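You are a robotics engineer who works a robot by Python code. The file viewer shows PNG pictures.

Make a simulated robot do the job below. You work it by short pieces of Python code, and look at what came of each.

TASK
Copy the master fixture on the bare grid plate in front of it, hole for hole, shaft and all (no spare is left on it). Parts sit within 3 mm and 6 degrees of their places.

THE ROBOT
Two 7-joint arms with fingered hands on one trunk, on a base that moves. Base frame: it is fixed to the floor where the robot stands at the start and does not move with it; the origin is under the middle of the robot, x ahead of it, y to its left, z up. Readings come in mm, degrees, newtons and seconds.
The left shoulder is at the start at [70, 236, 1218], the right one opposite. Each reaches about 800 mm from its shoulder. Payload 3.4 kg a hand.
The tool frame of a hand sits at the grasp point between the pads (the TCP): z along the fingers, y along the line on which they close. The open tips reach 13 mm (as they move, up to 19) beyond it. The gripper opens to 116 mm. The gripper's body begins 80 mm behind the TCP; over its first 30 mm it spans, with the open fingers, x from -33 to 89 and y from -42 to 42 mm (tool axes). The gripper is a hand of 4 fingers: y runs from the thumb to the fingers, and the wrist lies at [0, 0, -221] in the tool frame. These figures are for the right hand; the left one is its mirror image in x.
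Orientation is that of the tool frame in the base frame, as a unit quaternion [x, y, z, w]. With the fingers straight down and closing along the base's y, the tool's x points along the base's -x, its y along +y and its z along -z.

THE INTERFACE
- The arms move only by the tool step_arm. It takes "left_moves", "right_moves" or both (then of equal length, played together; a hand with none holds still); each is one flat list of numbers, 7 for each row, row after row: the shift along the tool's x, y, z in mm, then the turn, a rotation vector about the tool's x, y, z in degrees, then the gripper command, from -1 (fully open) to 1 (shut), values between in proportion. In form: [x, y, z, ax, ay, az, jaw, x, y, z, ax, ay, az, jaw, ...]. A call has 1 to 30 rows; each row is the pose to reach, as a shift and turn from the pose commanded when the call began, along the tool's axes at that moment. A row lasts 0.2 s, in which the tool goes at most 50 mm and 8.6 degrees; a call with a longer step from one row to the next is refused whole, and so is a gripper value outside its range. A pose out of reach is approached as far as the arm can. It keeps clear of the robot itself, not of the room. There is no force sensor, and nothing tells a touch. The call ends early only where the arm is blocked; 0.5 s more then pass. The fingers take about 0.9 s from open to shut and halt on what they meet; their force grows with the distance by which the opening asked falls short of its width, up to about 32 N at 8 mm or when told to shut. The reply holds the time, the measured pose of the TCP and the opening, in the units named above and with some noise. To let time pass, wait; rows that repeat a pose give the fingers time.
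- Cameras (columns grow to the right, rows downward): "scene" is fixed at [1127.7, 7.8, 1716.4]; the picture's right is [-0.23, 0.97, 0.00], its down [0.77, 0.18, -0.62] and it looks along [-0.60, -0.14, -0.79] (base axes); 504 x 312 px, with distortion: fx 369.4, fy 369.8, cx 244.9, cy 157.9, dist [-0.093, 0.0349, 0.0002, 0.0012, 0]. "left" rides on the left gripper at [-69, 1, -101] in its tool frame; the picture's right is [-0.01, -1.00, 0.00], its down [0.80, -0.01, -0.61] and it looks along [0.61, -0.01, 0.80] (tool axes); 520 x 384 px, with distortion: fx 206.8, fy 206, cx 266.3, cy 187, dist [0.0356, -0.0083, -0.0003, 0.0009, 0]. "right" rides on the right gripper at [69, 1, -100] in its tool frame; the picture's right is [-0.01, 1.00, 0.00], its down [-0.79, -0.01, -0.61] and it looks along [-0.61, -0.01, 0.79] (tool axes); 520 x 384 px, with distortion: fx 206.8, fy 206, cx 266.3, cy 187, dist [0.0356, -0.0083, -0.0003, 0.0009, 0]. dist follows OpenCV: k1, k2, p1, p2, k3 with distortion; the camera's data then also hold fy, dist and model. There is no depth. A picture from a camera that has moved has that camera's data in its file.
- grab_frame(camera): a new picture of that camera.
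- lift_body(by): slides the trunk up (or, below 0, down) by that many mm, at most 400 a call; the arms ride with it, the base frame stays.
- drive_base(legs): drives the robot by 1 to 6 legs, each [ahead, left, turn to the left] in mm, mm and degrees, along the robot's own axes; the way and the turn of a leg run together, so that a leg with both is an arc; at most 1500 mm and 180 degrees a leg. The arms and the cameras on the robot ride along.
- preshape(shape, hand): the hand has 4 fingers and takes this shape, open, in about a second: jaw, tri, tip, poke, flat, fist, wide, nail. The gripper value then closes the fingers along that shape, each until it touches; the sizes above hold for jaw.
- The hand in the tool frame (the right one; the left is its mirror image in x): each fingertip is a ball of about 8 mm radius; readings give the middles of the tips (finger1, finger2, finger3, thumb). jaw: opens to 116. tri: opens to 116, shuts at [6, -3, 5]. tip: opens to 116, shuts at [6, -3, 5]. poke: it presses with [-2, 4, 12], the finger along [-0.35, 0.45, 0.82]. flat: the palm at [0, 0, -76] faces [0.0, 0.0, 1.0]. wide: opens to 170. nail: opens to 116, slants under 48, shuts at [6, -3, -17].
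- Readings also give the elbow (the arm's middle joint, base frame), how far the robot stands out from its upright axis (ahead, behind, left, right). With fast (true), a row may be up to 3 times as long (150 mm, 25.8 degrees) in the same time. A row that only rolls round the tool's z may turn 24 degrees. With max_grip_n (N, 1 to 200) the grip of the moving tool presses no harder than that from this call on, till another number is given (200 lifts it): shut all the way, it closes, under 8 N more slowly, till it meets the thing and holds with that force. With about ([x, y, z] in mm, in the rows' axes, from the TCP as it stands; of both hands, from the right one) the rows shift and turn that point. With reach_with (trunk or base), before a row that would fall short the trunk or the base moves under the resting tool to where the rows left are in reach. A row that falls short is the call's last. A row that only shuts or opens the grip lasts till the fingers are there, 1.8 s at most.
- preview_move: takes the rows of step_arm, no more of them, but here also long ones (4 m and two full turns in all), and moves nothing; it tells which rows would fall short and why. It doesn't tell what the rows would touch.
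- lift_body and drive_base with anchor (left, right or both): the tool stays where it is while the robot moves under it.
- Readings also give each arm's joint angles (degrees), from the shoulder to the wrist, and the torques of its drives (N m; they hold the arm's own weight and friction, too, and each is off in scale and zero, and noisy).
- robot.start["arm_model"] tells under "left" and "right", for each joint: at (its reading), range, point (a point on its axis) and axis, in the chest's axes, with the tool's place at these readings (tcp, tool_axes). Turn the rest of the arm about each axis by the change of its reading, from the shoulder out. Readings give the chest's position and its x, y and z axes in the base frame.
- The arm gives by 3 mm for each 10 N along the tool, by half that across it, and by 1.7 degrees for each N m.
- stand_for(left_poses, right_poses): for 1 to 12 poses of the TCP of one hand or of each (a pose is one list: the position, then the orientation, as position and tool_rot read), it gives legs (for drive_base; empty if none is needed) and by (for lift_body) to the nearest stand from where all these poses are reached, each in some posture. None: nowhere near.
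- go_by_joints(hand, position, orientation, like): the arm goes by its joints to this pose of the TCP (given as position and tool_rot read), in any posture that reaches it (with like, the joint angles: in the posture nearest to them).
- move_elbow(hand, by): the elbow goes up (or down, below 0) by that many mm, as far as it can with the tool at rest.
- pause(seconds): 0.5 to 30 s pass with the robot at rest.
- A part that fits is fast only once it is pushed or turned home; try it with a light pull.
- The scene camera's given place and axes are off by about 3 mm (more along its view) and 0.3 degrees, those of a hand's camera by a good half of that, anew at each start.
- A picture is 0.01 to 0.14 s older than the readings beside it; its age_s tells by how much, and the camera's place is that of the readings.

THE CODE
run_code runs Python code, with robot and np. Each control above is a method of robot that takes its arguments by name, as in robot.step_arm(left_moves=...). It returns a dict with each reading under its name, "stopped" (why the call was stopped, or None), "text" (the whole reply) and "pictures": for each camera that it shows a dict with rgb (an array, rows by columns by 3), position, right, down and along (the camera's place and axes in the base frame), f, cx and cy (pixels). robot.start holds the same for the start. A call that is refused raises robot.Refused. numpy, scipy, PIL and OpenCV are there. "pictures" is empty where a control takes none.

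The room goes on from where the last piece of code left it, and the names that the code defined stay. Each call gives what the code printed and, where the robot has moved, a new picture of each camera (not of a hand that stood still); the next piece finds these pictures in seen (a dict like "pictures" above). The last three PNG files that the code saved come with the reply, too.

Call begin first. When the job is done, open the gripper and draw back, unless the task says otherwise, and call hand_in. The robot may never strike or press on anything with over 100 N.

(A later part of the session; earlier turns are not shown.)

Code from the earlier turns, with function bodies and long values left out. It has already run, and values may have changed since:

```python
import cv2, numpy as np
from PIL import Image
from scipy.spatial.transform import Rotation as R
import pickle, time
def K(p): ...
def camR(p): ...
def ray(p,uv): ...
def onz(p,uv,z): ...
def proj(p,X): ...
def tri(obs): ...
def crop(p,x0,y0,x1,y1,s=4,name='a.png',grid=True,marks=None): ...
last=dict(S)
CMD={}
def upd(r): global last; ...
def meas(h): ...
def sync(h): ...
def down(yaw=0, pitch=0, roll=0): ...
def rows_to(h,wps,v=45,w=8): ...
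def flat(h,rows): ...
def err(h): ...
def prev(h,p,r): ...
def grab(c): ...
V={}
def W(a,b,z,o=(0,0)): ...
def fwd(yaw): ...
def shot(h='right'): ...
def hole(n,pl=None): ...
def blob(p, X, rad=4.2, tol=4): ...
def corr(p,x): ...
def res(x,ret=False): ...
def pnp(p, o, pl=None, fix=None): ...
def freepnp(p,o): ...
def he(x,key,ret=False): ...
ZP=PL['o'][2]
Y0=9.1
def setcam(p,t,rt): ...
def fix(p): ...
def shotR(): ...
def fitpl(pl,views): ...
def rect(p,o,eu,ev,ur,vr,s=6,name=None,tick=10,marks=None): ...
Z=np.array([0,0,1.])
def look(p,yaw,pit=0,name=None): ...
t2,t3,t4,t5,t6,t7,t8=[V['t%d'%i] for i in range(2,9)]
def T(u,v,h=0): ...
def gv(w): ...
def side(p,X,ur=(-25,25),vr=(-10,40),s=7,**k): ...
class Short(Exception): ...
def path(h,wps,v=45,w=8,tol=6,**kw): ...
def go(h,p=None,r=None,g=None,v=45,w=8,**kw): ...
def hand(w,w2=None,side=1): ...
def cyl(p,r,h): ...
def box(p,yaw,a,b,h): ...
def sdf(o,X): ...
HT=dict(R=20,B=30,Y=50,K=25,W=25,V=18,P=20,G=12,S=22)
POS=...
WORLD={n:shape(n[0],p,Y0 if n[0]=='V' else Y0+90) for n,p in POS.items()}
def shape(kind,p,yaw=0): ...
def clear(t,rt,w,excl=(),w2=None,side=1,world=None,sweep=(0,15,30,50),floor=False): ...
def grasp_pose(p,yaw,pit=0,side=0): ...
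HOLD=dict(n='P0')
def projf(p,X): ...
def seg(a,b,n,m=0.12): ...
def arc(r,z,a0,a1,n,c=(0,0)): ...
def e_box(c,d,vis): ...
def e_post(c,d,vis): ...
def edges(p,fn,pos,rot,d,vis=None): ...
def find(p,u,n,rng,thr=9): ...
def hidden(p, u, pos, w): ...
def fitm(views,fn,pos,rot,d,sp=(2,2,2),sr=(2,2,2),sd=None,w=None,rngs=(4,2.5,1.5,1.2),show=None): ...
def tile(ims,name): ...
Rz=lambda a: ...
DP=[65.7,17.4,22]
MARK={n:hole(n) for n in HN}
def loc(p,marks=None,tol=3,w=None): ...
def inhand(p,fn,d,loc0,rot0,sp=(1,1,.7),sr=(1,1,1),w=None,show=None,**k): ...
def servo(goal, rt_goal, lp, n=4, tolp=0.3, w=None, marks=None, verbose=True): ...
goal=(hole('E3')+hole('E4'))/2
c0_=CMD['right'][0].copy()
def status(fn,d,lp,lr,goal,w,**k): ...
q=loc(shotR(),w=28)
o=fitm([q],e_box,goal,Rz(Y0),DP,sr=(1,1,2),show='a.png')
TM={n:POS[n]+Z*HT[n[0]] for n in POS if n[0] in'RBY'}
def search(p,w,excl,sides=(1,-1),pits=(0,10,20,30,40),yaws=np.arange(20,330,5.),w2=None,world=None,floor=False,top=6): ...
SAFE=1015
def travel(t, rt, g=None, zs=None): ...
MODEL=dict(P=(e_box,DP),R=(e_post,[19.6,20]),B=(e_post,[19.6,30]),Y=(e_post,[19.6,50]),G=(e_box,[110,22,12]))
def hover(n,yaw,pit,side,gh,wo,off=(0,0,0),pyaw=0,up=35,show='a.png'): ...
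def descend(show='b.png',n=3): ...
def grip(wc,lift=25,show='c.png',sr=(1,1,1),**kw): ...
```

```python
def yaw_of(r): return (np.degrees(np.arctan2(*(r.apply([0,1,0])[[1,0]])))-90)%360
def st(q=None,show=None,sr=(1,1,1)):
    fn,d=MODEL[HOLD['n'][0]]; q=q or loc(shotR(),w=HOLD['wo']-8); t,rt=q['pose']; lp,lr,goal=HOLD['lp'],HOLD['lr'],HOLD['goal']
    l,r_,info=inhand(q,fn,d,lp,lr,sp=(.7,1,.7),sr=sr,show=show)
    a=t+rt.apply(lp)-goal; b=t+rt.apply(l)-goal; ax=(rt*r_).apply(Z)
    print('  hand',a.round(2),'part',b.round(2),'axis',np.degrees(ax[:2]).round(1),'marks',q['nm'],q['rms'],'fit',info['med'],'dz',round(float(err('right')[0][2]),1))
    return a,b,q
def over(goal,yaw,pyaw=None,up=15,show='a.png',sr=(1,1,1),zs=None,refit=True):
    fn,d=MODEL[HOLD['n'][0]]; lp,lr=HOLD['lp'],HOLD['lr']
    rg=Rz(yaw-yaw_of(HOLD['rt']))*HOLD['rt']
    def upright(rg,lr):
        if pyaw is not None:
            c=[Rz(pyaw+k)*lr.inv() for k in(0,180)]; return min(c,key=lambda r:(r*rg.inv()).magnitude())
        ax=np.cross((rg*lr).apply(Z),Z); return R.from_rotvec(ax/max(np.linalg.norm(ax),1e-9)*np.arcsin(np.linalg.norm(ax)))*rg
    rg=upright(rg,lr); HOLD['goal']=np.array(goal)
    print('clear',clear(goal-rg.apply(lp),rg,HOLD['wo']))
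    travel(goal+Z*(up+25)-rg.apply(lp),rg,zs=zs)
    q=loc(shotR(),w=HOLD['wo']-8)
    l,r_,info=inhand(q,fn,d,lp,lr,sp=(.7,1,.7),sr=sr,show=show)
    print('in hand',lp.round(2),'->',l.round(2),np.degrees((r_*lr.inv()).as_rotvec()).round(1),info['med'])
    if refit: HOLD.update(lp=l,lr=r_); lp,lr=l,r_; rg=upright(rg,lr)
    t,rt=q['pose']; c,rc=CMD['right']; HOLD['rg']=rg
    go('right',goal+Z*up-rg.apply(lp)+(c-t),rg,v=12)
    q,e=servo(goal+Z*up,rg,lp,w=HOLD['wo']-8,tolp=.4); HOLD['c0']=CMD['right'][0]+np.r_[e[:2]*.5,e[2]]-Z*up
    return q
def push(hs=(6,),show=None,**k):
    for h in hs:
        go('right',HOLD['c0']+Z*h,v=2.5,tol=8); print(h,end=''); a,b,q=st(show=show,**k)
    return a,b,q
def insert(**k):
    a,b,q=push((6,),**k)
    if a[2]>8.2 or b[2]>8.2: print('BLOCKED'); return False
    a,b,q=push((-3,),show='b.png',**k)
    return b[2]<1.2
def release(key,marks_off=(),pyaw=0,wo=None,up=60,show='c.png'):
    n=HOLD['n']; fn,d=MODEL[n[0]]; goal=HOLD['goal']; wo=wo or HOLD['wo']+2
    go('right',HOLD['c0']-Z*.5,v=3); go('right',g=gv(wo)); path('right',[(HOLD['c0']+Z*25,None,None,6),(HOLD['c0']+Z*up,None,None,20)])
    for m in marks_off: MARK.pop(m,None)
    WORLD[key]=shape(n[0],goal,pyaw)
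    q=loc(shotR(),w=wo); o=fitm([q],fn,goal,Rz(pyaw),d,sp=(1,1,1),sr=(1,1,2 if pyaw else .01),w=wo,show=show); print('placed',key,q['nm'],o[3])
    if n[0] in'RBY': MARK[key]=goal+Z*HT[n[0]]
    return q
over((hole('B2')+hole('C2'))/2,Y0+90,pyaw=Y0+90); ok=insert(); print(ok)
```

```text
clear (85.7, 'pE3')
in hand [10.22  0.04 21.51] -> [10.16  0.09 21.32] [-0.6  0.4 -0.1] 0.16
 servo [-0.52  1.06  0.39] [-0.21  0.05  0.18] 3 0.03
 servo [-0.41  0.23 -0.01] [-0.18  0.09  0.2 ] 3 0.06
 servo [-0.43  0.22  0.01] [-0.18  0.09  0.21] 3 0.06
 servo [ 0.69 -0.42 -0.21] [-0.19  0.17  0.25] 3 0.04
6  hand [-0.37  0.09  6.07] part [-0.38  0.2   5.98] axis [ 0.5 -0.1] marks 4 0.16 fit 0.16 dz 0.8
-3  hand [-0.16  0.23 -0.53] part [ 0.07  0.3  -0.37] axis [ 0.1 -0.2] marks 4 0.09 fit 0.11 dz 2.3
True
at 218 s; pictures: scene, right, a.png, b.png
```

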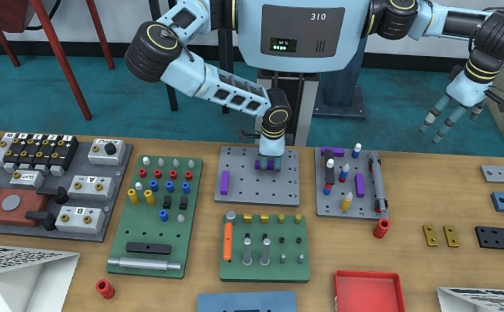

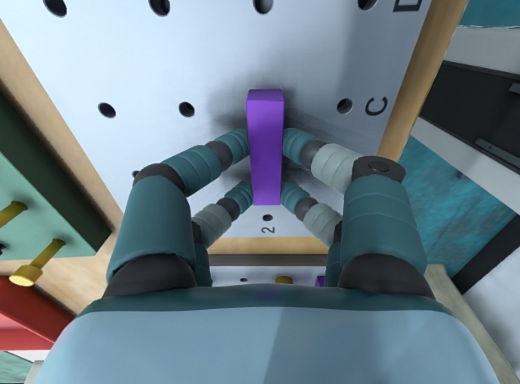

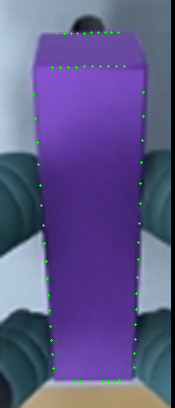

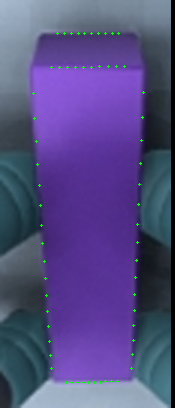

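```python
release('pB2',['B2','C2'],pyaw=Y0+90)
def best(p,w,excl,world,sd,pi,yaws,w2=None):
    b=[(clear(*grasp_pose(p,y,-sd*pi,sd),w,excl,world=world,sweep=(0,20,45)),y) for y in yaws]
    b.sort(key=lambda a:-a[0][0]); sel=[]
    for c,y in b:
        if all(abs(y-s[0])>30 for s in sel): sel.append((int(y),c[0],c[1]))
    return sel[:3]
GH=dict(R=13,B=21,Y=40,K=10,W=10,V=10)
seq=[('R3','A1',0),('K2','E1',0),('R2','D1',0),('R1','C3',0),('B2','B4',0),('B1','E2',0),('R0','B4',30),('B0','C3',20),('V1','A1',20),('V0','D1',20),('Y1','D4',0),('Y0','A3',0),('W0','E2',30),('K1','C3',50),('K0','A3',50)]
Wd=dict(WORLD); ys=np.arange(24,310,10.)
t0=time.time()
for n,h,z in seq:
    g=hole(h)+Z*z
    for sd,pi in((1,0),(1,20),(-1,20)):
        print(n,h,sd,pi,best(POS[n]+Z*GH[n[0]],28,[n],Wd,sd,pi,ys),'->',best(g+Z*GH[n[0]],28,[k for k in Wd if k.startswith('x'+h)],Wd,sd,pi,ys))
    Wd.pop(n); Wd['x'+h+str(z)]=shape(n[0],g,Y0)
print(time.time()-t0)
```

```text
placed pB2 10 {'dx': array([ 0.19, -0.25,  0.36, -1.34, -0.24, -0.26, -0.  ,  0.  ,  0.  ]), 'n': 62, 'med': np.float64(0.11)}
R3 A1 1 0 [(74, 0.4, 'B2'), (124, 0.3, 'B2'), (184, -1.7, 'R2')] -> [(174, 31.4, 'master'), (104, 27.9, 'pB2'), (214, 15.2, 'pB2')]
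R3 A1 1 20 [(74, 0.8, 'B2'), (204, 0.7, 'K2'), (134, -1.2, 'B2')] -> [(124, 33.3, 'pB2'), (174, 29.7, 'pB2'), (34, 17.2, 'pB2')]
R3 A1 -1 20 [(254, 0.8, 'B2'), (24, 0.7, 'K2'), (184, -1.0, 'R2')] -> [(304, 33.3, 'pB2'), (74, 17.4, 'pB2'), (214, 17.2, 'pB2')]
K2 E1 1 0 [(104, 27.0, 'B2'), (144, 13.8, 'K1'), (64, 12.6, 'R2')] -> [(214, 58.9, 'K2'), (154, 40.3, 'pB2'), (254, 37.2, 'pE3')]
K2 E1 1 20 [(114, 23.7, 'B2'), (74, 10.8, 'R2'), (214, 7.3, 'K1')] -> [(214, 47.6, 'pB2'), (154, 41.4, 'pE3'), (294, 35.8, 'pE3')]
K2 E1 -1 20 [(294, 23.7, 'B2'), (254, 10.8, 'R2'), (34, 7.3, 'K1')] -> [(34, 47.6, 'pB2'), (114, 35.8, 'pE3'), (264, 35.7, 'pE3')]
R2 D1 1 0 [(74, 0.4, 'B1'), (124, 0.3, 'B1'), (184, -1.7, 'R1')] -> [(54, 14.4, 'pB2'), (124, 13.9, 'pB2'), (164, 7.3, 'xE10')]
R2 D1 1 20 [(74, 0.8, 'B1'), (204, 0.7, 'K1'), (134, -1.2, 'B1')] -> [(124, 17.4, 'pB2'), (54, 12.0, 'xE10'), (214, 8.7, 'xE10')]
R2 D1 -1 20 [(254, 0.8, 'B1'), (24, 0.7, 'K1'), (184, -1.0, 'R1')] -> [(304, 17.4, 'pB2'), (234, 12.0, 'xE10'), (164, 8.8, 'xE10')]
R1 C3 1 0 [(74, 0.4, 'B0'), (124, 0.3, 'B0'), (184, -1.7, 'R0')] -> [(24, 19.2, 'pB2'), (64, 3.3, 'pB2'), (304, 1.1, 'pB2')]
R1 C3 1 20 [(74, 0.8, 'B0'), (204, 0.7, 'K0'), (134, -1.2, 'B0')] -> [(24, 13.7, 'pB2'), (254, 2.4, 'pB2'), (64, 0.6, 'pB2')]
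R1 C3 -1 20 [(254, 0.8, 'B0'), (24, 0.7, 'K0'), (184, -1.0, 'R0')] -> [(184, 24.1, 'pB2'), (224, 5.6, 'pB2'), (144, 4.6, 'pB2')]
B2 B4 1 0 [(154, 7.1, 'B1'), (214, 2.4, 'B1'), (64, 1.6, 'V1')] -> [(164, 18.7, 'xC30'), (234, 15.5, 'xC30'), (124, 2.2, 'rack')]
B2 B4 1 20 [(54, 6.6, 'V1'), (214, 5.7, 'B1'), (144, 5.6, 'V1')] -> [(174, 15.0, 'rack'), (24, 11.5, 'rack'), (214, 11.5, 'xC30')]
B2 B4 -1 20 [(234, 6.6, 'V1'), (34, 5.7, 'B1'), (164, 5.6, 'B1')] -> [(194, 14.1, 'rack'), (34, 11.5, 'xC30'), (234, 4.4, 'rack')]
B1 E2 1 0 [(154, 7.1, 'B0'), (214, 2.4, 'B0'), (64, 1.6, 'V0')] -> [(194, 4.2, 'xE10'), (74, 3.9, 'pE3'), (134, 3.9, 'xE10')]
B1 E2 1 20 [(144, 5.6, 'V0'), (54, 3.0, 'Y1'), (204, 0.9, 'Y1')] -> [(194, 11.2, 'xE10'), (64, 6.8, 'pE3'), (24, 5.0, 'pE3')]
B1 E2 -1 20 [(164, 4.5, 'Y1'), (234, 3.0, 'Y1'), (24, 0.9, 'Y1')] -> [(184, 8.0, 'pE3'), (134, 6.8, 'pE3'), (244, 6.8, 'pE3')]
R0 B4 1 0 [(124, 3.1, 'K0'), (254, 3.1, 'panel'), (304, 3.1, 'panel')] -> [(164, 29.5, 'rack'), (234, 24.7, 'xC30'), (124, 14.8, 'rack')]
R0 B4 1 20 [(194, 3.8, 'W0'), (134, 0.3, 'W0'), (64, 0.2, 'W1')] -> [(194, 30.0, 'xC30'), (234, 15.5, 'rack'), (154, 14.9, 'rack')]
R0 B4 -1 20 [(184, 3.5, 'B0'), (134, 0.3, 'W1'), (64, 0.2, 'W0')] -> [(24, 29.6, 'xC30'), (194, 14.1, 'rack'), (274, 13.8, 'rack')]
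B0 C3 1 0 [(144, 11.3, 'Y1'), (214, 6.5, 'W1'), (74, -1.0, 'Y1')] -> [(304, 16.9, 'xB430'), (264, 16.6, 'pB2'), (54, 15.4, 'xB430')]
B0 C3 1 20 [(154, 7.1, 'W1'), (194, 2.3, 'W1'), (234, 2.0, 'W1')] -> [(204, 24.7, 'pB2'), (244, 18.6, 'pB2'), (54, 17.5, 'xB430')]
B0 C3 -1 20 [(54, 2.0, 'W1'), (114, 0.1, 'Y1'), (184, -0.1, 'Y0')] -> [(24, 24.7, 'pB2'), (64, 18.6, 'pB2'), (164, 17.6, 'xB430')]
V1 A1 1 0 [(134, 9.2, 'K3'), (74, 5.3, 'K3'), (174, -1.2, 'V0')] -> [(174, 33.0, 'master'), (104, 31.3, 'pB2'), (214, 22.5, 'pB2')]
V1 A1 1 20 [(134, 5.3, 'K3'), (74, 5.1, 'B3'), (214, 0.8, 'V0')] -> [(124, 38.0, 'pB2'), (174, 35.1, 'pB2'), (264, 24.3, 'pB2')]
V1 A1 -1 20 [(254, 5.1, 'B3'), (304, 1.1, 'K3'), (34, 0.8, 'V0')] -> [(304, 38.0, 'pB2'), (144, 24.4, 'pB2'), (84, 24.3, 'pB2')]
V0 D1 1 0 [(144, 11.3, 'B3'), (74, -0.1, 'B3'), (214, -3.0, 'Y1')] -> [(124, 21.8, 'pB2'), (54, 16.2, 'pB2'), (164, 14.7, 'xE10')]
V0 D1 1 20 [(84, 0.6, 'B3'), (144, -0.0, 'Y1'), (284, -5.0, 'B3')] -> [(114, 24.2, 'pB2'), (54, 17.8, 'xE20'), (154, 16.4, 'xE10')]
V0 D1 -1 20 [(264, 0.6, 'B3'), (104, -5.0, 'B3'), (24, -5.1, 'Y1')] -> [(294, 24.2, 'pB2'), (234, 17.8, 'xE20'), (44, 15.1, 'xE10')]
Y1 D4 1 0 [(124, 21.6, 'Y0'), (54, 11.7, 'Y0'), (164, 2.1, 'Y0')] -> [(144, 15.4, 'xC320'), (24, 15.0, 'rack'), (214, 10.7, 'pE3')]
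Y1 D4 1 20 [(114, 22.6, 'Y0'), (74, 17.4, 'Y0'), (214, 5.2, 'Y0')] -> [(304, 19.0, 'rack'), (144, 17.2, 'rack'), (74, 16.6, 'rack')]
Y1 D4 -1 20 [(294, 22.6, 'Y0'), (254, 17.4, 'Y0'), (34, 5.2, 'Y0')] -> [(124, 19.0, 'rack'), (34, 16.6, 'pE3'), (164, 16.6, 'pE3')]
Y0 A3 1 0 [(34, 27.5, 'W1'), (74, 15.7, 'W1'), (124, 15.6, 'W1')] -> [(104, 30.5, 'xB430'), (174, 21.3, 'pB2'), (44, 13.8, 'xB430')]
Y0 A3 1 20 [(44, 24.1, 'W1'), (194, 23.1, 'W1'), (144, 20.8, 'W1')] -> [(114, 28.5, 'pB2'), (164, 27.4, 'pB2'), (254, 17.1, 'xB430')]
Y0 A3 -1 20 [(174, 26.5, 'panel'), (224, 24.1, 'W1'), (24, 21.1, 'W1')] -> [(294, 28.5, 'pB2'), (144, 17.4, 'xB430'), (74, 17.1, 'xB430')]
W0 E2 1 0 [(284, 5.5, 'panel'), (164, 5.3, 'K0'), (34, 5.2, 'K0')] -> [(254, 15.3, 'pE3'), (304, 15.3, 'pE3'), (74, 14.6, 'xD120')]
W0 E2 1 20 [(284, 14.5, 'panel'), (244, 11.7, 'panel'), (34, 7.3, 'K0')] -> [(204, 19.3, 'xD120'), (64, 16.6, 'xD120'), (144, 16.6, 'xD120')]
W0 E2 -1 20 [(104, 14.5, 'panel'), (64, 11.7, 'panel'), (144, 10.0, 'K0')] -> [(174, 23.8, 'pE3'), (24, 19.3, 'xD120'), (134, 16.8, 'pE3')]
K1 C3 1 0 [(104, 30.2, 'K0'), (64, 18.3, 'K0'), (144, 13.8, 'K0')] -> [(184, 30.7, 'pB2'), (134, 24.0, 'xB430'), (224, 24.0, 'xD40')]
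K1 C3 1 20 [(104, 29.0, 'K0'), (64, 14.6, 'K0'), (144, 10.0, 'K0')] -> [(194, 28.8, 'xD40'), (124, 26.5, 'xB430'), (254, 26.5, 'xD40')]
K1 C3 -1 20 [(284, 29.0, 'K0'), (244, 14.6, 'K0'), (34, 7.3, 'K0')] -> [(74, 26.5, 'xD40'), (304, 26.5, 'xB430'), (24, 25.8, 'xD40')]
K0 A3 1 0 [(134, 70.0, 'W1'), (174, 56.1, 'panel'), (94, 45.2, 'W1')] -> [(104, 35.1, 'xB430'), (184, 32.5, 'master'), (144, 25.8, 'master')]
K0 A3 1 20 [(194, 54.2, 'panel'), (154, 54.1, 'panel'), (264, 45.0, 'W1')] -> [(124, 38.8, 'master'), (164, 34.5, 'xC350'), (34, 26.5, 'xB430')]
K0 A3 -1 20 [(304, 49.7, 'W1'), (164, 49.3, 'W1'), (24, 47.8, 'W1')] -> [(304, 38.8, 'master'), (74, 26.5, 'xB430'), (214, 26.5, 'xB430')]
16.580486297607422
at 222 s; pictures: scene, right, c.png
```

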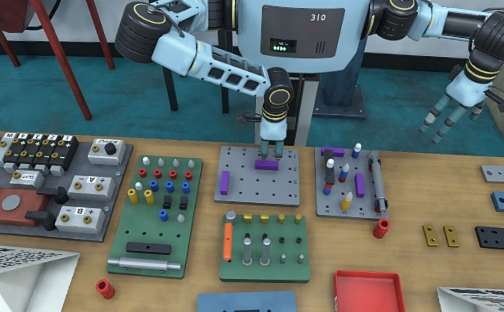

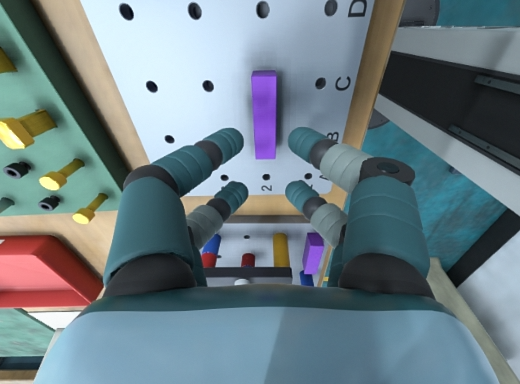

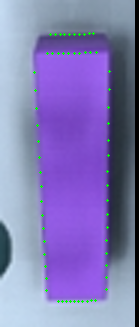

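```python
for n,v in(('P0',22.3),('P1',110.6)):
    for k,dv in(('a',-22.5),('b',22.5)): TM['h'+n+k]=T(177.7,v+dv)
def opts(n,g=None,w=28,gh=None):
    gh=gh or GH[n[0]]; ys=np.arange(24,310,5.)
    print('pick',best(POS[n]+Z*gh,w,[n],WORLD,1,0,ys))
    if g is not None: print('place',best(g+Z*gh,w,[k for k,o in WORLD.items() if k==n or (k[0]=='x' and np.hypot(*(o[0][1]-g)[:2])<1)],WORLD,1,0,ys))
opts('B2',hole('B4'),gh=20)
hover('B2',149,0,1,20,28); descend();
```

```text
pick [(69, 1.5, 'V1'), (129, 1.5, 'V1'), (274, -1.4, 'V1')]
place [(189, 34.4, 'pB2'), (224, 23.5, 'rack'), (154, 15.4, 'rack')]
clear (-8.3, 'R3')
marks 5 0.11 [-0.15 -0.01  0.37  0.09  0.02 -0.04] part {'dx': array([-0.26,  0.06,  0.11,  0.05,  0.33,  0.  ,  0.  , -0.  ]), 'n': 88, 'med': np.float64(0.18)}
shift [-0.67  0.86  0.88]
PROBLEM None (array([-0.1, -1.3,  7.4]), array([-0.38,  0.34, -0.07])) ['time: 227.7', "right joints allow a turn about the tool's z of: [160.0, -180.0]", 'trunk travel left (down, up): [-731.0, 209.0]'] [102.4, 68.3, -124.8, 122.9, -98.8, 68.5, 5.7]
Traceback (most recent call last):
  File "code37", line 9, in <module>
    hover('B2',149,0,1,20,28); descend();
                               ~~~~~~~^^
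  File "code33", line 27, in descend
    path('right',[(HOLD['cmd']+Z*25,None,None),(HOLD['cmd']+Z*1,None,None,8)])
    ~~~~^^^^^^^^^^^^^^^^^^^^^^^^^^^^^^^^^^^^^^^^^^^^^^^^^^^^^^^^^^^^^^^^^^^^^^
  File "code23", line 21, in path
    raise Short()
Short
at 228 s; pictures: scene, right, a.png
```

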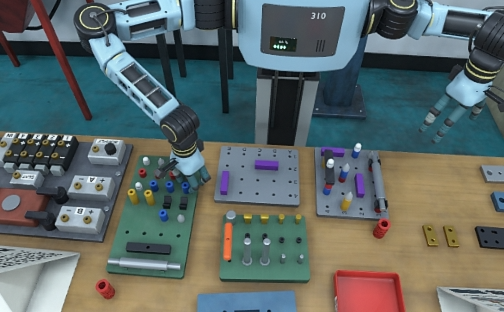

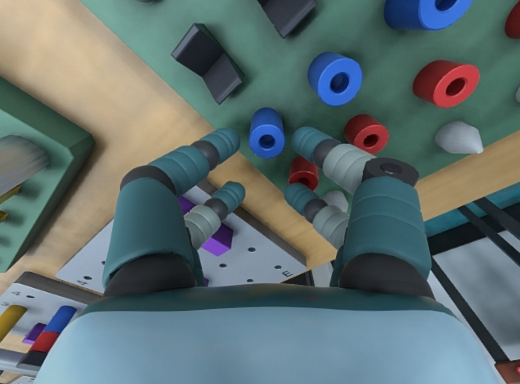

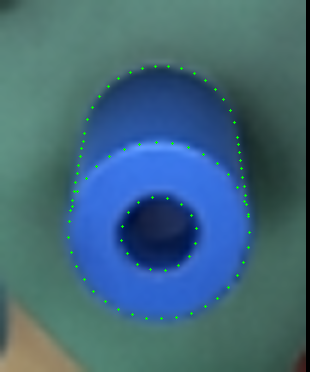

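```python
go('right',CMD['right'][0]+Z*45,v=15); print(err('right'))
q=loc(shotR(),TM,w=28)
o=fitm([q],e_post,POS['R3'],Rz(0),[19.6,20],sr=(2,2,.01),show='a.png'); print(o[3])
_hover=hover
def hover(n,yaw,pit,side,gh,wo,off=(0,0,0),minc=0.8,**k):
    c=clear(*grasp_pose(POS[n]+np.array(off)+Z*gh,yaw,pit,side),wo,[n])
    assert c[0]>=minc,c
    return _hover(n,yaw,pit,side,gh,wo,off,**k)
_over=over
def over(goal,yaw,minc=1.5,**k):
    rg=Rz(yaw-yaw_of(HOLD['rt']))*HOLD['rt']; c=clear(goal-rg.apply(HOLD['lp']),rg,HOLD['wo']+2)
    assert c[0]>=minc,c
    return _over(goal,yaw,**k)
opts('B2',hole('B4'),gh=22,w=27); opts('K2',hole('E1')); opts('Y1',hole('D4'))
```

```text
(array([-0.1, -0.2,  0.5]), array([ 0.05, -0.25, -0.21]))
{'dx': array([ 0.63, -0.34,  1.73, -0.49,  2.27,  0.  ,  0.  , -0.  ]), 'n': 49, 'med': np.float64(0.14)}
pick [(69, 2.5, 'V1'), (129, 2.5, 'V1'), (274, -0.2, 'V1')]
place [(189, 34.6, 'pB2'), (224, 23.8, 'rack'), (154, 15.9, 'rack')]
pick [(144, 11.7, 'R3'), (214, 5.2, 'K1'), (74, 2.1, 'R3')]
place [(214, 59.0, 'pE3'), (179, 41.4, 'pB2'), (249, 39.4, 'pE3')]
pick [(59, 13.4, 'B3'), (129, 7.9, 'B0'), (94, 6.1, 'B3')]
place [(134, 21.8, 'pE3'), (169, 16.1, 'pE3'), (24, 15.0, 'rack')]
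at 230 s; pictures: scene, right, a.png
```

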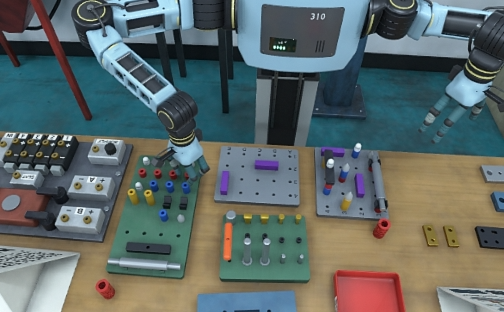

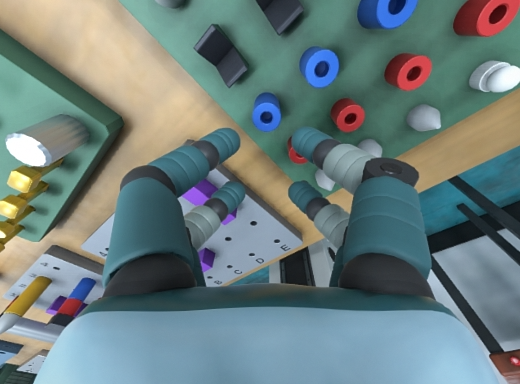

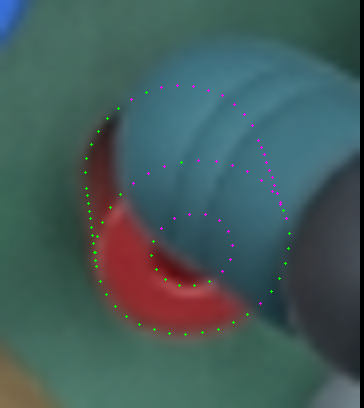

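```python
hover('B2',129,0,1,22,27); descend();
```

```text
clear (2.5, 'V1')
marks 4 0.09 [ 0.25  0.03  0.99 -0.    0.03 -0.05] part {'dx': array([-0.28,  0.12, -0.19,  0.16,  0.26,  0.  , -0.  , -0.  ]), 'n': 88, 'med': np.float64(0.13)}
shift [-0.36  0.47  0.27]
low 3 0.11 [ 0.26 -0.01 -0.76] {'dx': array([-0.01,  0.07,  0.36,  0.23,  0.11, -0.  ,  0.  ,  0.  ]), 'n': 88, 'med': np.float64(0.16)}
low 3 0.11 [-0.62 -0.46 -0.35] {'dx': array([-0.02, -0.03,  0.46,  0.17,  0.16, -0.  ,  0.  ,  0.  ]), 'n': 88, 'med': np.float64(0.18)}
low 3 0.1 [-0.06  0.54  0.41] {'dx': array([-0.05,  0.05,  0.44,  0.19,  0.17, -0.  ,  0.  ,  0.  ]), 'n': 88, 'med': np.float64(0.19)}
at 237 s; pictures: scene, right, a.png, b.png
```

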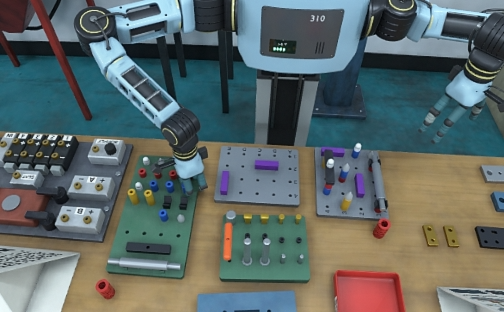

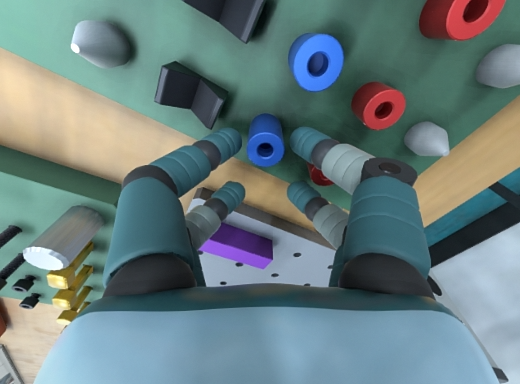

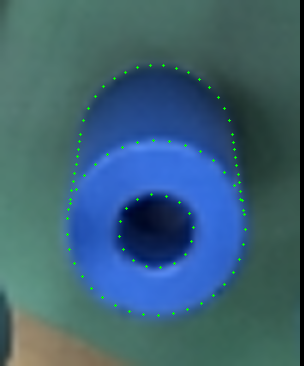

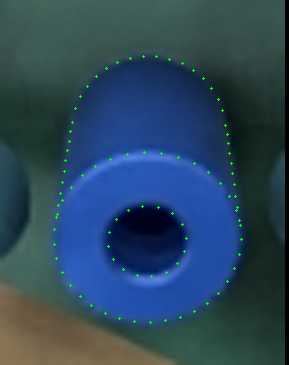

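```python
for k,h in(('R',20),('B',30),('Y',50)): MODEL[k]=(e_post,[19.8,h])
grip(12,sr=(3,3,3))
```

```text
opening 15.1 [[18.9, 14.6, 4.3], [-18.6, 5.5, -0.5], [-19.3, -4.9, -0.9], [17.6, -14.1, 4.2]]
opening 13.7 [-0.1 -0.4 -1.3]
in hand [18.54 -0.14 26.34] -> [18.6   1.02 26.06] [ 0.   0.5 -0. ] {'dx': array([-0.86, -0.78,  0.27, -0.36, -0.31,  0.01, -0.  ,  0.  ]), 'n': 86, 'med': np.float64(0.13)}
at 241 s; pictures: scene, right, c.png
```

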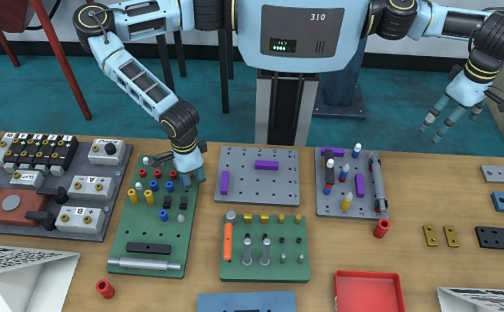

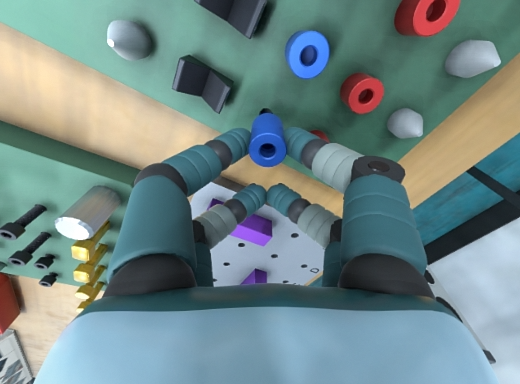

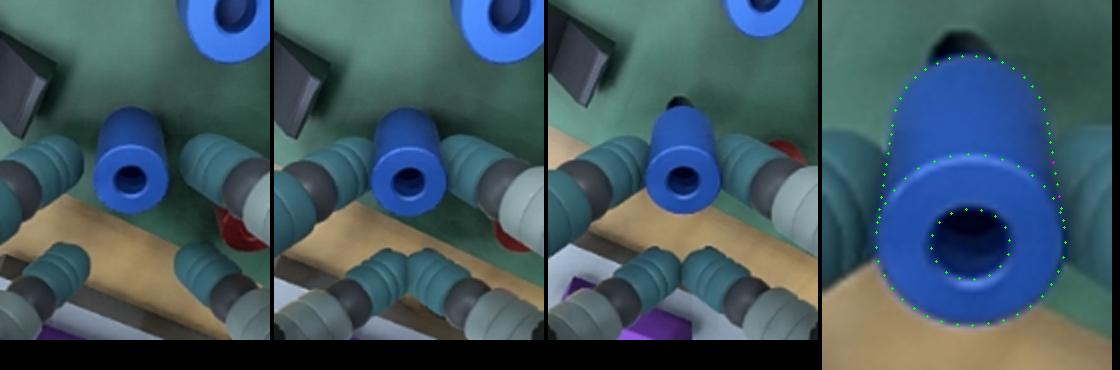

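```python
over(hole('B4'),189,sr=(2,2,2)); ok=insert(sr=(3,3,3)); print(ok)
```

```text
clear (34.8, 'pB2')
in hand [18.6   1.02 26.06] -> [18.62  0.49 25.46] [ 0.3 -0.4  0. ] 0.24
 servo [-0.84  0.4   0.27] [-0.22  0.25  0.07] 7 0.09
 servo [ 0.57 -0.16 -0.17] [-0.08 -0.25  0.05] 7 0.12
 servo [ 0.55 -0.13 -0.19] [-0.08 -0.25  0.04] 7 0.12
 servo [-0.83  0.83 -0.09] [-0.04 -0.28  0.07] 7 0.08
6  hand [ 0.76 -0.29  5.52] part [-0.42 -0.03  4.26] axis [3.1 0.6] marks 7 0.1 fit 0.19 dz -0.5
-3  hand [ 0.75 -0.06 -2.69] part [-0.74 -0.   -1.29] axis [0.6 0.1] marks 5 0.42 fit 0.18 dz 0.3
True
at 256 s; pictures: scene, right, a.png, b.png
```

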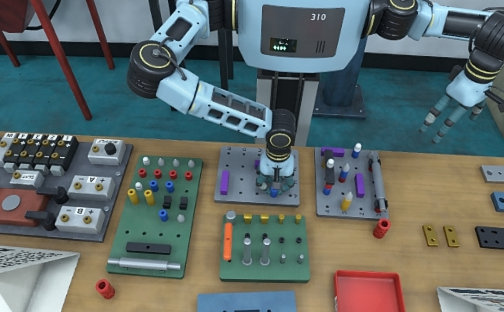

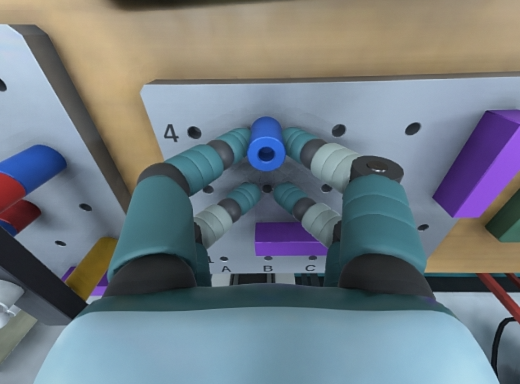

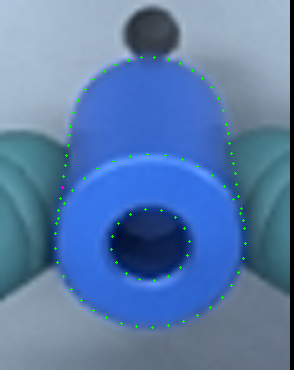

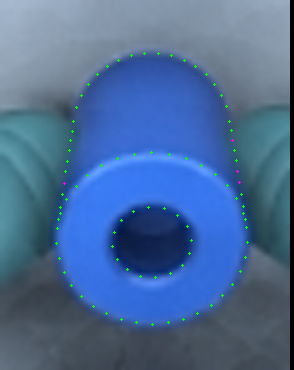

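```python
print(last['right_opening'],last['right_fingertips'])
q=release('xB4',['B4']); print((POS['B2']-hole('B4')).round(1))
b=blob(q,MARK['xB4']); print(onz(q,b[0],ZP+30)-hole('B4'))
opts('K2',hole('E1')); opts('R3',hole('A1'),w=27); opts('B1',hole('E2'),w=27,gh=22)
```

```text
12.3 [[18.3, 14.3, 4.7], [-19.8, 12.1, 2.8], [-19.1, -12.7, 3.1], [18.0, -13.7, 5.3]]
placed xB4 5 {'dx': array([-0.24,  0.16,  0.26, -0.21,  0.85,  0.  ,  0.  , -0.  ]), 'n': 88, 'med': np.float64(0.16)}
[  43.6 -233.3    0. ]
[ 0.32315826  0.18544388 30.        ]
pick [(144, 11.7, 'R3'), (214, 5.2, 'K1'), (74, 2.1, 'R3')]
place [(214, 59.0, 'pE3'), (179, 41.4, 'pB2'), (249, 39.4, 'pE3')]
pick [(64, 9.6, 'B1'), (124, 6.7, 'K2'), (29, 1.7, 'R2')]
place [(169, 32.7, 'master'), (109, 30.4, 'pB2'), (204, 19.9, 'pB2')]
pick [(69, 2.5, 'V0'), (129, 2.5, 'V0'), (184, -2.2, 'B0')]
place [(189, 27.9, 'pE3'), (224, 14.8, 'pE3'), (154, 14.7, 'pE3')]
at 261 s; pictures: scene, right, c.png
```

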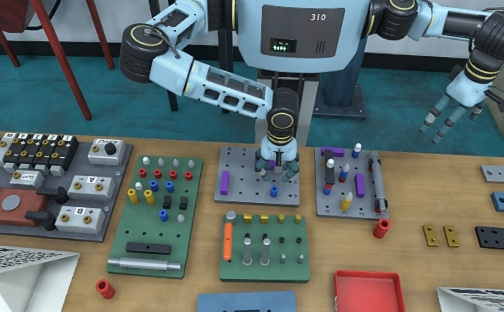

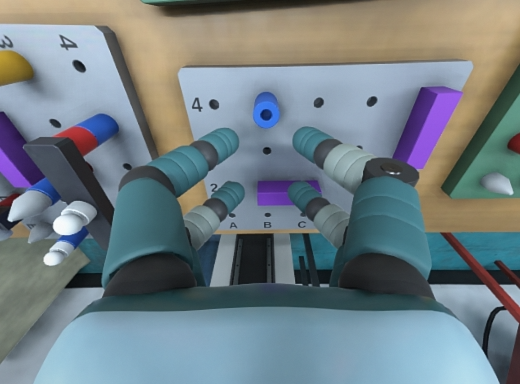

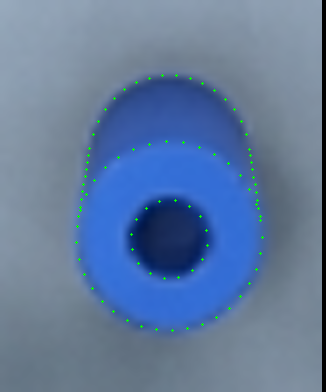

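```python
def servo(goal,rt_goal,lp,n=3,tolp=.5,w=None,marks=None,verbose=True):
    for i in range(n):
        q=loc(shotR(),marks,w=w); t,rt=q['pose']; e=goal-(t+rt.apply(lp)); er=(rt_goal*rt.inv()).as_rotvec()
        if verbose: print(' servo',e.round(2),np.degrees(er).round(2),q['nm'],q['rms'])
        if (np.linalg.norm(e[:2])<max(tolp,.5) and abs(e[2])<1 and np.degrees(np.linalg.norm(er))<.7) or i==n-1: break
        c,rc=CMD['right']; rn=R.from_rotvec(er)*rc if np.degrees(np.linalg.norm(er))>.5 else rc
        go('right',c+e*.75+rc.apply(lp)-rn.apply(lp),rn)
    return q,e
WC=dict(R=12,B=12,Y=12,K=10,W=10)
def pick(n,yaw,gh,wo=28):
    hover(n,yaw,0,1,gh,wo,show=None); descend(show=None,n=2); grip(WC[n[0]],sr=(3,3,3),show='a.png')
    d=HOLD['lp']-HOLD['lp0']; a=np.degrees((HOLD['lr']*HOLD['lr0'].inv()).magnitude())
    assert np.abs(d).max()<2.5 and a<5 and last['right_opening']>WC[n[0]]-1,(d,a)
def place(h,z,yaw,key=None,off=(0,0,0),**k):
    over(hole(h)+Z*z+off,yaw,sr=(2,2,2),show=None,**k); ok=insert(sr=(3,3,3)); assert ok
    key=key or 'x%s_%d'%(h,z)
    return release(key,[h]+[m for m in MARK if m.startswith('x'+h)])
pick('R3',64,13); place('A1',0,169);
```

```text
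clear (9.3, 'B1')
marks 7 0.27 [0.47 1.12 0.91 0.04 0.21 0.07] part {'dx': array([ 0.03,  0.11,  0.09,  0.21,  0.07, -0.  ,  0.  , -0.  ]), 'n': 88, 'med': np.float64(0.13)}
shift [ 0.27  0.82 -1.05]
low 4 0.24 [-0.4   0.    0.31] {'dx': array([ 0.08, -0.01, -0.2 ,  0.18, -0.08, -0.  , -0.  , -0.  ]), 'n': 84, 'med': np.float64(0.18)}
opening 13.2 [[19.3, 16.3, 3.9], [-19.4, 6.3, 0.8], [-18.5, -5.8, 0.8], [17.9, -13.6, 4.0]]
opening 14.0 [-0.1  0.5  0.1]
in hand [19.2   0.39 17.77] -> [18.82  1.15 18.53] [-0.5 -0.8  0. ] {'dx': array([-0.51,  0.68, -0.76,  0.97,  0.09, -0.01, -0.  , -0.  ]), 'n': 87, 'med': np.float64(0.12)}
clear (31.8, 'master')
in hand [18.82  1.15 18.53] -> [18.77  1.22 19.34] [-0.  -0.5  0. ] 0.21
 servo [-0.6  -0.13  0.39] [-0.26  0.23  0.37] 3 0.04
 servo [-0.78  0.09 -0.43] [ 0.23  0.28 -0.13] 3 0.04
 servo [ 0.28 -0.43  0.24] [ 0.17  0.28 -0.12] 3 0.06
6  hand [ 0.52 -0.18  6.27] part [-0.21 -0.07  5.15] axis [ 2.6 -0.6] marks 3 0.03 fit 0.2 dz -0.4
-3  hand [ 0.35 -0.07 -1.46] part [-0.61  0.07 -1.35] axis [ 1.1 -0.3] marks 3 0.04 fit 0.19 dz 0.6
placed xA1_0 4 {'dx': array([-0.2 ,  0.01, -1.  ,  0.11,  0.81, -0.  , -0.  , -0.  ]), 'n': 88, 'med': np.float64(0.12)}
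at 292 s; pictures: scene, right, a.png, b.png, c.png
```

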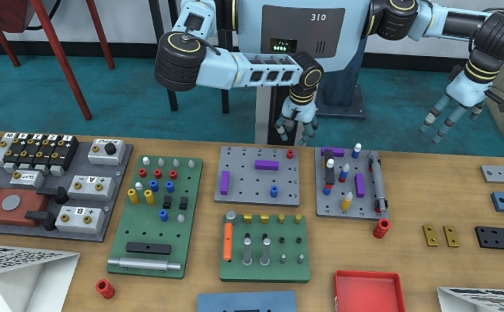

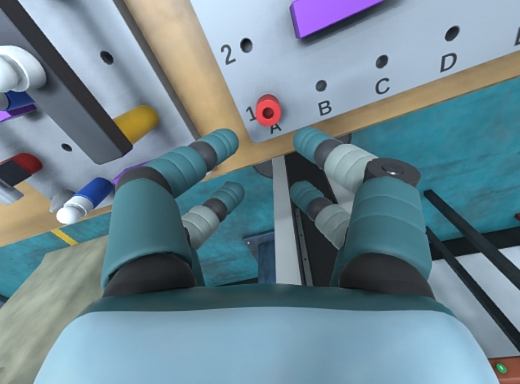

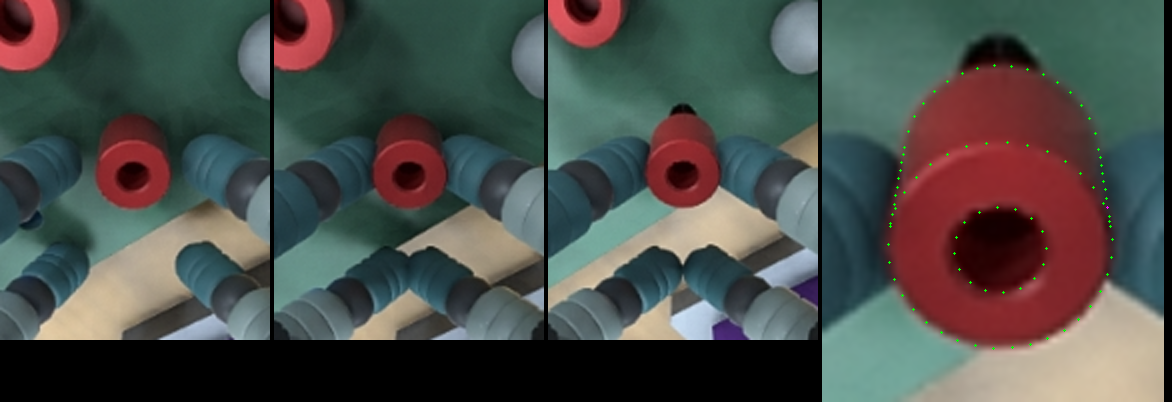

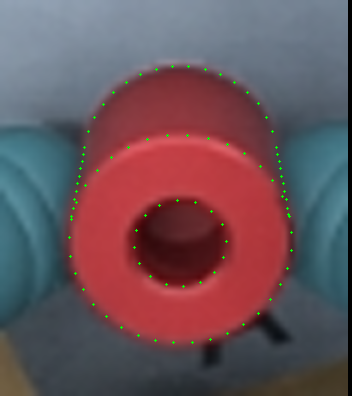

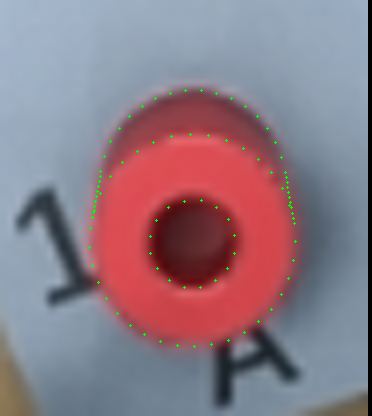

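```python
for k,h in(('R',20),('B',30),('Y',50)): MODEL[k]=(e_post,[19.9,h])
def e_cone(c,d,vis):
    r,H,Ht,rt_=d[0]/2,d[1],d[2],d[3]; a=np.arctan2(c[1],c[0]); b=np.arccos(min(1,r/max(np.hypot(c[0],c[1]),r)))
    E=[arc(r,0,a-b*.9,a+b*.9,18),arc(rt_,Ht,0,2*np.pi*7/8,8)]
    for s in(1,-1): q=[r*np.cos(a+s*b),r*np.sin(a+s*b)]; E.append(seg(q+[0],q+[H],6,.05))
    # far rim, as far as the taper leaves it on the outline
    dv=np.hypot(vis[0],vis[1]); k=(r-rt_)/(Ht-H); cs=(r-k*(vis[2]-H))/dv
    e=np.pi if cs<=-1 else np.arccos(min(cs,1)); e=max(e,1.6)
    for s in(1,-1): E.append(arc(r,H,a+s*b,a+s*e,10))
    return E
def e_ball(c,d,vis):
    r,H,Hb,rb=d[0]/2,d[1],d[2],d[3]; a=np.arctan2(c[1],c[0]); b=np.arccos(min(1,r/max(np.hypot(c[0],c[1]),r)))
    E=[arc(r,0,a-b*.9,a+b*.9,18)]
    for s in(1,-1): q=[r*np.cos(a+s*b),r*np.sin(a+s*b)]; E.append(seg(q+[0],q+[H],6,.05))
    v=c-[0,0,Hb]; D=np.linalg.norm(v); v=v/D; u=np.cross(v,Z); u/=np.linalg.norm(u); w=np.cross(u,v); th=np.linspace(.45,np.pi-.45,18)[:,None]
    rr=rb*np.sqrt(1-(rb/D)**2); E.append((np.array([0,0,Hb])+v*rb*rb/D+rr*(u*np.cos(th)+w*np.sin(th)),-u*np.sin(th)+w*np.cos(th)))
    return E
q6=loc(t6,TM); q2=loc(t2,TM); q5=loc(t5,TM); q4=loc(t4,TM); q3=loc(t3,TM); q7=loc(t7,TM); q9=loc(V['t9'],TM)
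o=fitm([q6,q2,q5,q4,q9],e_cone,POS['K1'],Rz(0),[18,12,25,1.5],sp=(1,1,.05),sr=(.01,.01,.01),sd=[1,2,2,.5],show='a.png'); print(o[2],o[3])
o=fitm([q6,q2,q5,q7,q4],e_ball,POS['W1'],Rz(0),[18,10,17,8],sp=(1,1,.05),sr=(.01,.01,.01),sd=[1,.1,2,.5],show='b.png'); print(o[2],o[3])
```

```text
[17.55727531 12.30314932 25.63921948  1.43764179] {'dx': array([-0.21, -0.05,  0.06, -0.  ,  0.  , -0.  , -0.44,  0.3 ,  0.64, -0.06]), 'n': 287, 'med': np.float64(0.18)}
[17.56164327  9.9999999  16.10652158  8.09586806] {'dx': array([-0.28, -0.07,  0.07, -0.  ,  0.  ,  0.  , -0.44, -0.  , -0.89,  0.1 ]), 'n': 235, 'med': np.float64(0.19)}
at 292 s; pictures: a.png, b.png
```

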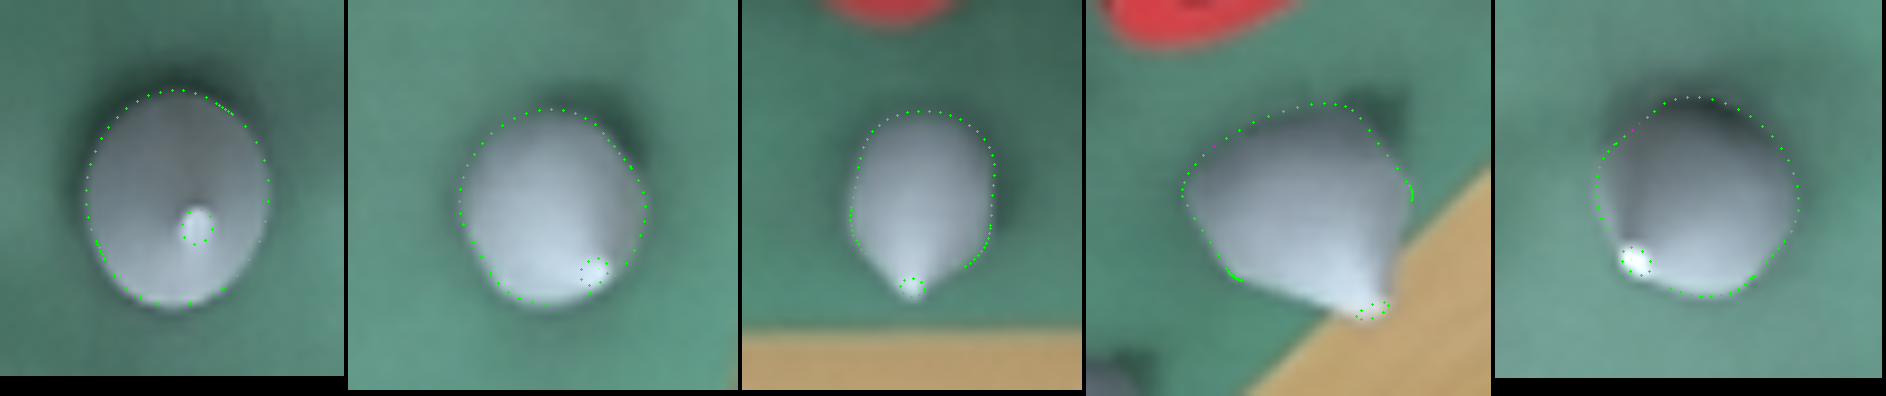

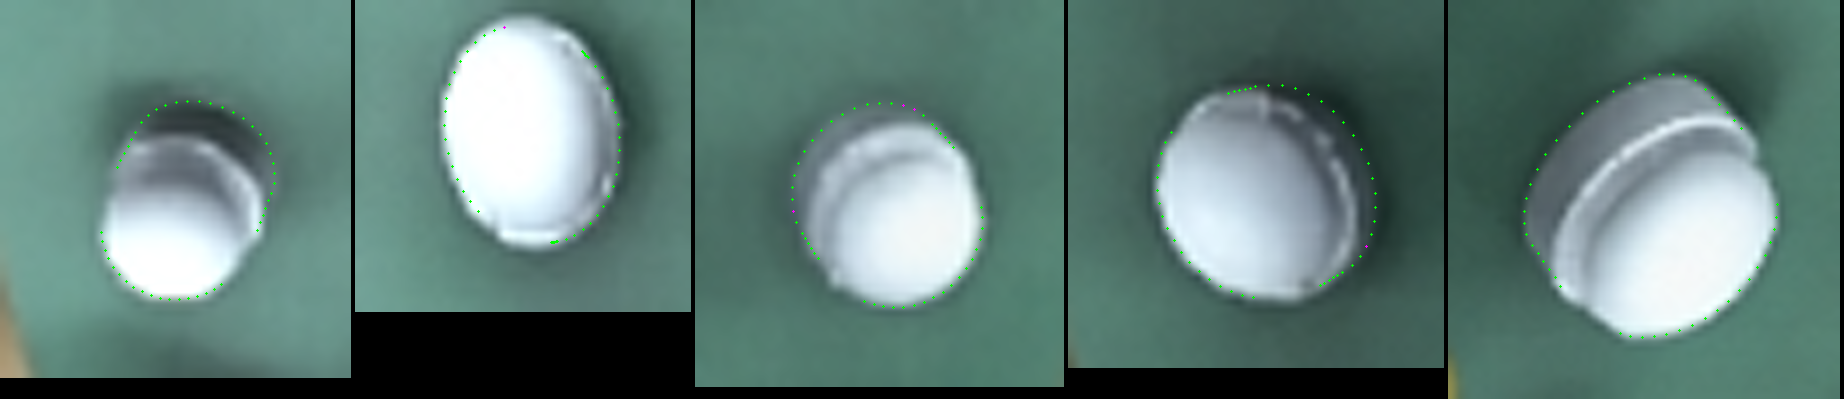

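```python
MODEL['K']=(e_cone,[17.8,12,26,1.5]); MODEL['W']=(e_ball,[17.8,10,16,8.05])
_inhand=inhand; ZS=[.12]
def inhand(p,fn,d,loc0,rot0,sp=(1,1,.7),**k): return _inhand(p,fn,d,loc0,rot0,sp=(sp[0],sp[1],ZS[0]),**k)
_st=st
def st(*a,**k):
    ZS[0]=.7
    try: return _st(*a,**k)
    finally: ZS[0]=.12
opts('K2',hole('E1'),w=26)
pick('K2',134,9.7,26)
```

```text
pick [(104, 29.4, 'R2'), (139, 16.1, 'K1'), (69, 14.3, 'R2')]
place [(214, 59.1, 'pE3'), (179, 41.7, 'pB2'), (249, 39.6, 'pE3')]
clear (18.3, 'K1')
PROBLEM None (array([-66.8, 172.7, 101. ]), array([-0.15, -0.94, 23.15])) ['time: 293.5', 'right hand out of reach, approached as far as the arm can: row 5 (row 5: joint 4 at its end (1 is at the shoulder); short by 9.0 mm and 1.0 degrees)', "right joints allow a turn about the tool's z of: [170.0, -220.0]", 'trunk travel left (down, up): [-731.0, 209.0]'] [108.1, 38.1, -100.7, 143.9, -82.1, 79.3, 46.5]
Traceback (most recent call last):
  File "code38", line 9, in hover
    return _hover(n,yaw,pit,side,gh,wo,off,**k)
  File "code33", line 18, in hover
    travel(t+Z*up,rt,gv(wo))
    ~~~~~~^^^^^^^^^^^^^^^^^^
  File "code33", line 13, in travel
    path('right',wp,v=40,w=7)
    ~~~~^^^^^^^^^^^^^^^^^^^^^
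  File "code23", line 21, in path
    raise Short()
Short
at 294 s; pictures: scene, right
```

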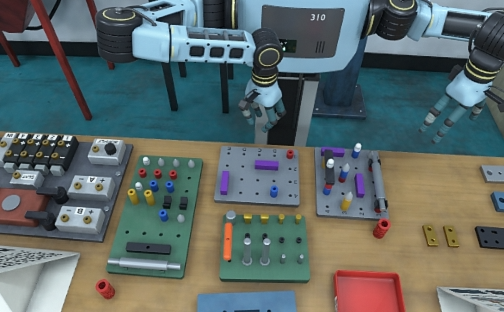

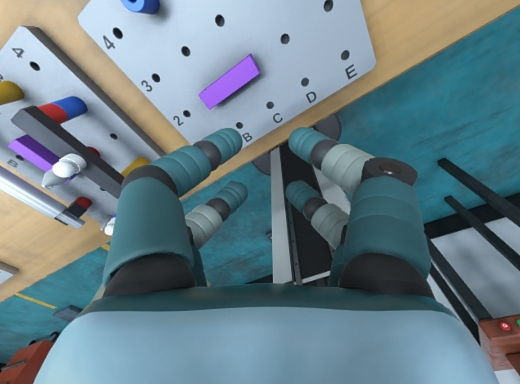

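```python
r=upd(robot.lift_body(by=100)); sync('right'); sync('left'); print(r['right_position'],r['chest position'])
go('right',[490,-90,1015]); print(err('right'))
print(prev('right',hole('E1')+[-19,0,150],down(190)))
print(prev('right',POS['Y1']+[19,0,150],down(60)))
pick('K2',134,9.7,26)
```

```text
[465.2, -98.7, 1113.5] [199.5, -56.5, 1322.7]
(array([0.4, 0. , 0.9]), array([ 0.11, -0.02,  0.  ]))
right hand would fall short: row 1 (row 1: joint 4 at its end (1 is at the shoulder); short by 59.0 mm and 17.0 degrees; the last pose is in reach with the trunk moved by 100.0 mm; with reach_with the robot looks for a place from which the rows are in reach)
right fingertips at the last pose, as now bent (base frame): [[480.0, -210.0, 1010.0], [442.0, -216.0, 1009.0], [435.0, -175.0, 1009.0], [471.0, -168.0, 1009.0]]
every row is in reach
right fingertips at the last pose, as now bent (base frame): [[680.0, -357.0, 1010.0], [699.0, -324.0, 1009.0], [736.0, -345.0, 1010.0], [717.0, -377.0, 1009.0]]
clear (18.3, 'K1')
marks 2 0.02 [-0.51  0.04 -0.1   0.    0.02  0.03] part {'dx': array([-0.33,  0.07, -0.28,  0.14,  0.09,  0.  , -0.  , -0.  , -0.  , -0.  ]), 'n': 56, 'med': np.float64(0.13)}
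shift [-1.78  0.9  -0.75]
low 2 0.03 [ 0.49 -0.17 -1.43] {'dx': array([-0.08,  0.02, -0.21,  0.14,  0.13,  0.  , -0.  , -0.  , -0.  , -0.  ]), 'n': 58, 'med': np.float64(0.23)}
low 2 0.01 [ 0.35 -0.35 -1.39] {'dx': array([-0.07,  0.07, -0.22,  0.13,  0.12,  0.  , -0.  , -0.  , -0.  ,  0.  ]), 'n': 57, 'med': np.float64(0.18)}
opening 13.3 [[18.5, 15.2, 4.5], [-18.7, 5.4, 0.4], [-18.6, -6.4, 1.0], [17.6, -12.5, 4.2]]
opening 11.9 [ 1.1 -0.8  0.7]
in hand [19.44  0.1  16.64] -> [19.91  1.1  16.67] [ 1.  -1.6  0. ] {'dx': array([-0.4 , -1.03, -0.03,  1.89,  0.37, -0.01, -0.  , -0.  ,  0.  ,  0.  ]), 'n': 57, 'med': np.float64(0.15)}
at 306 s; pictures: scene, right, left, a.png
```

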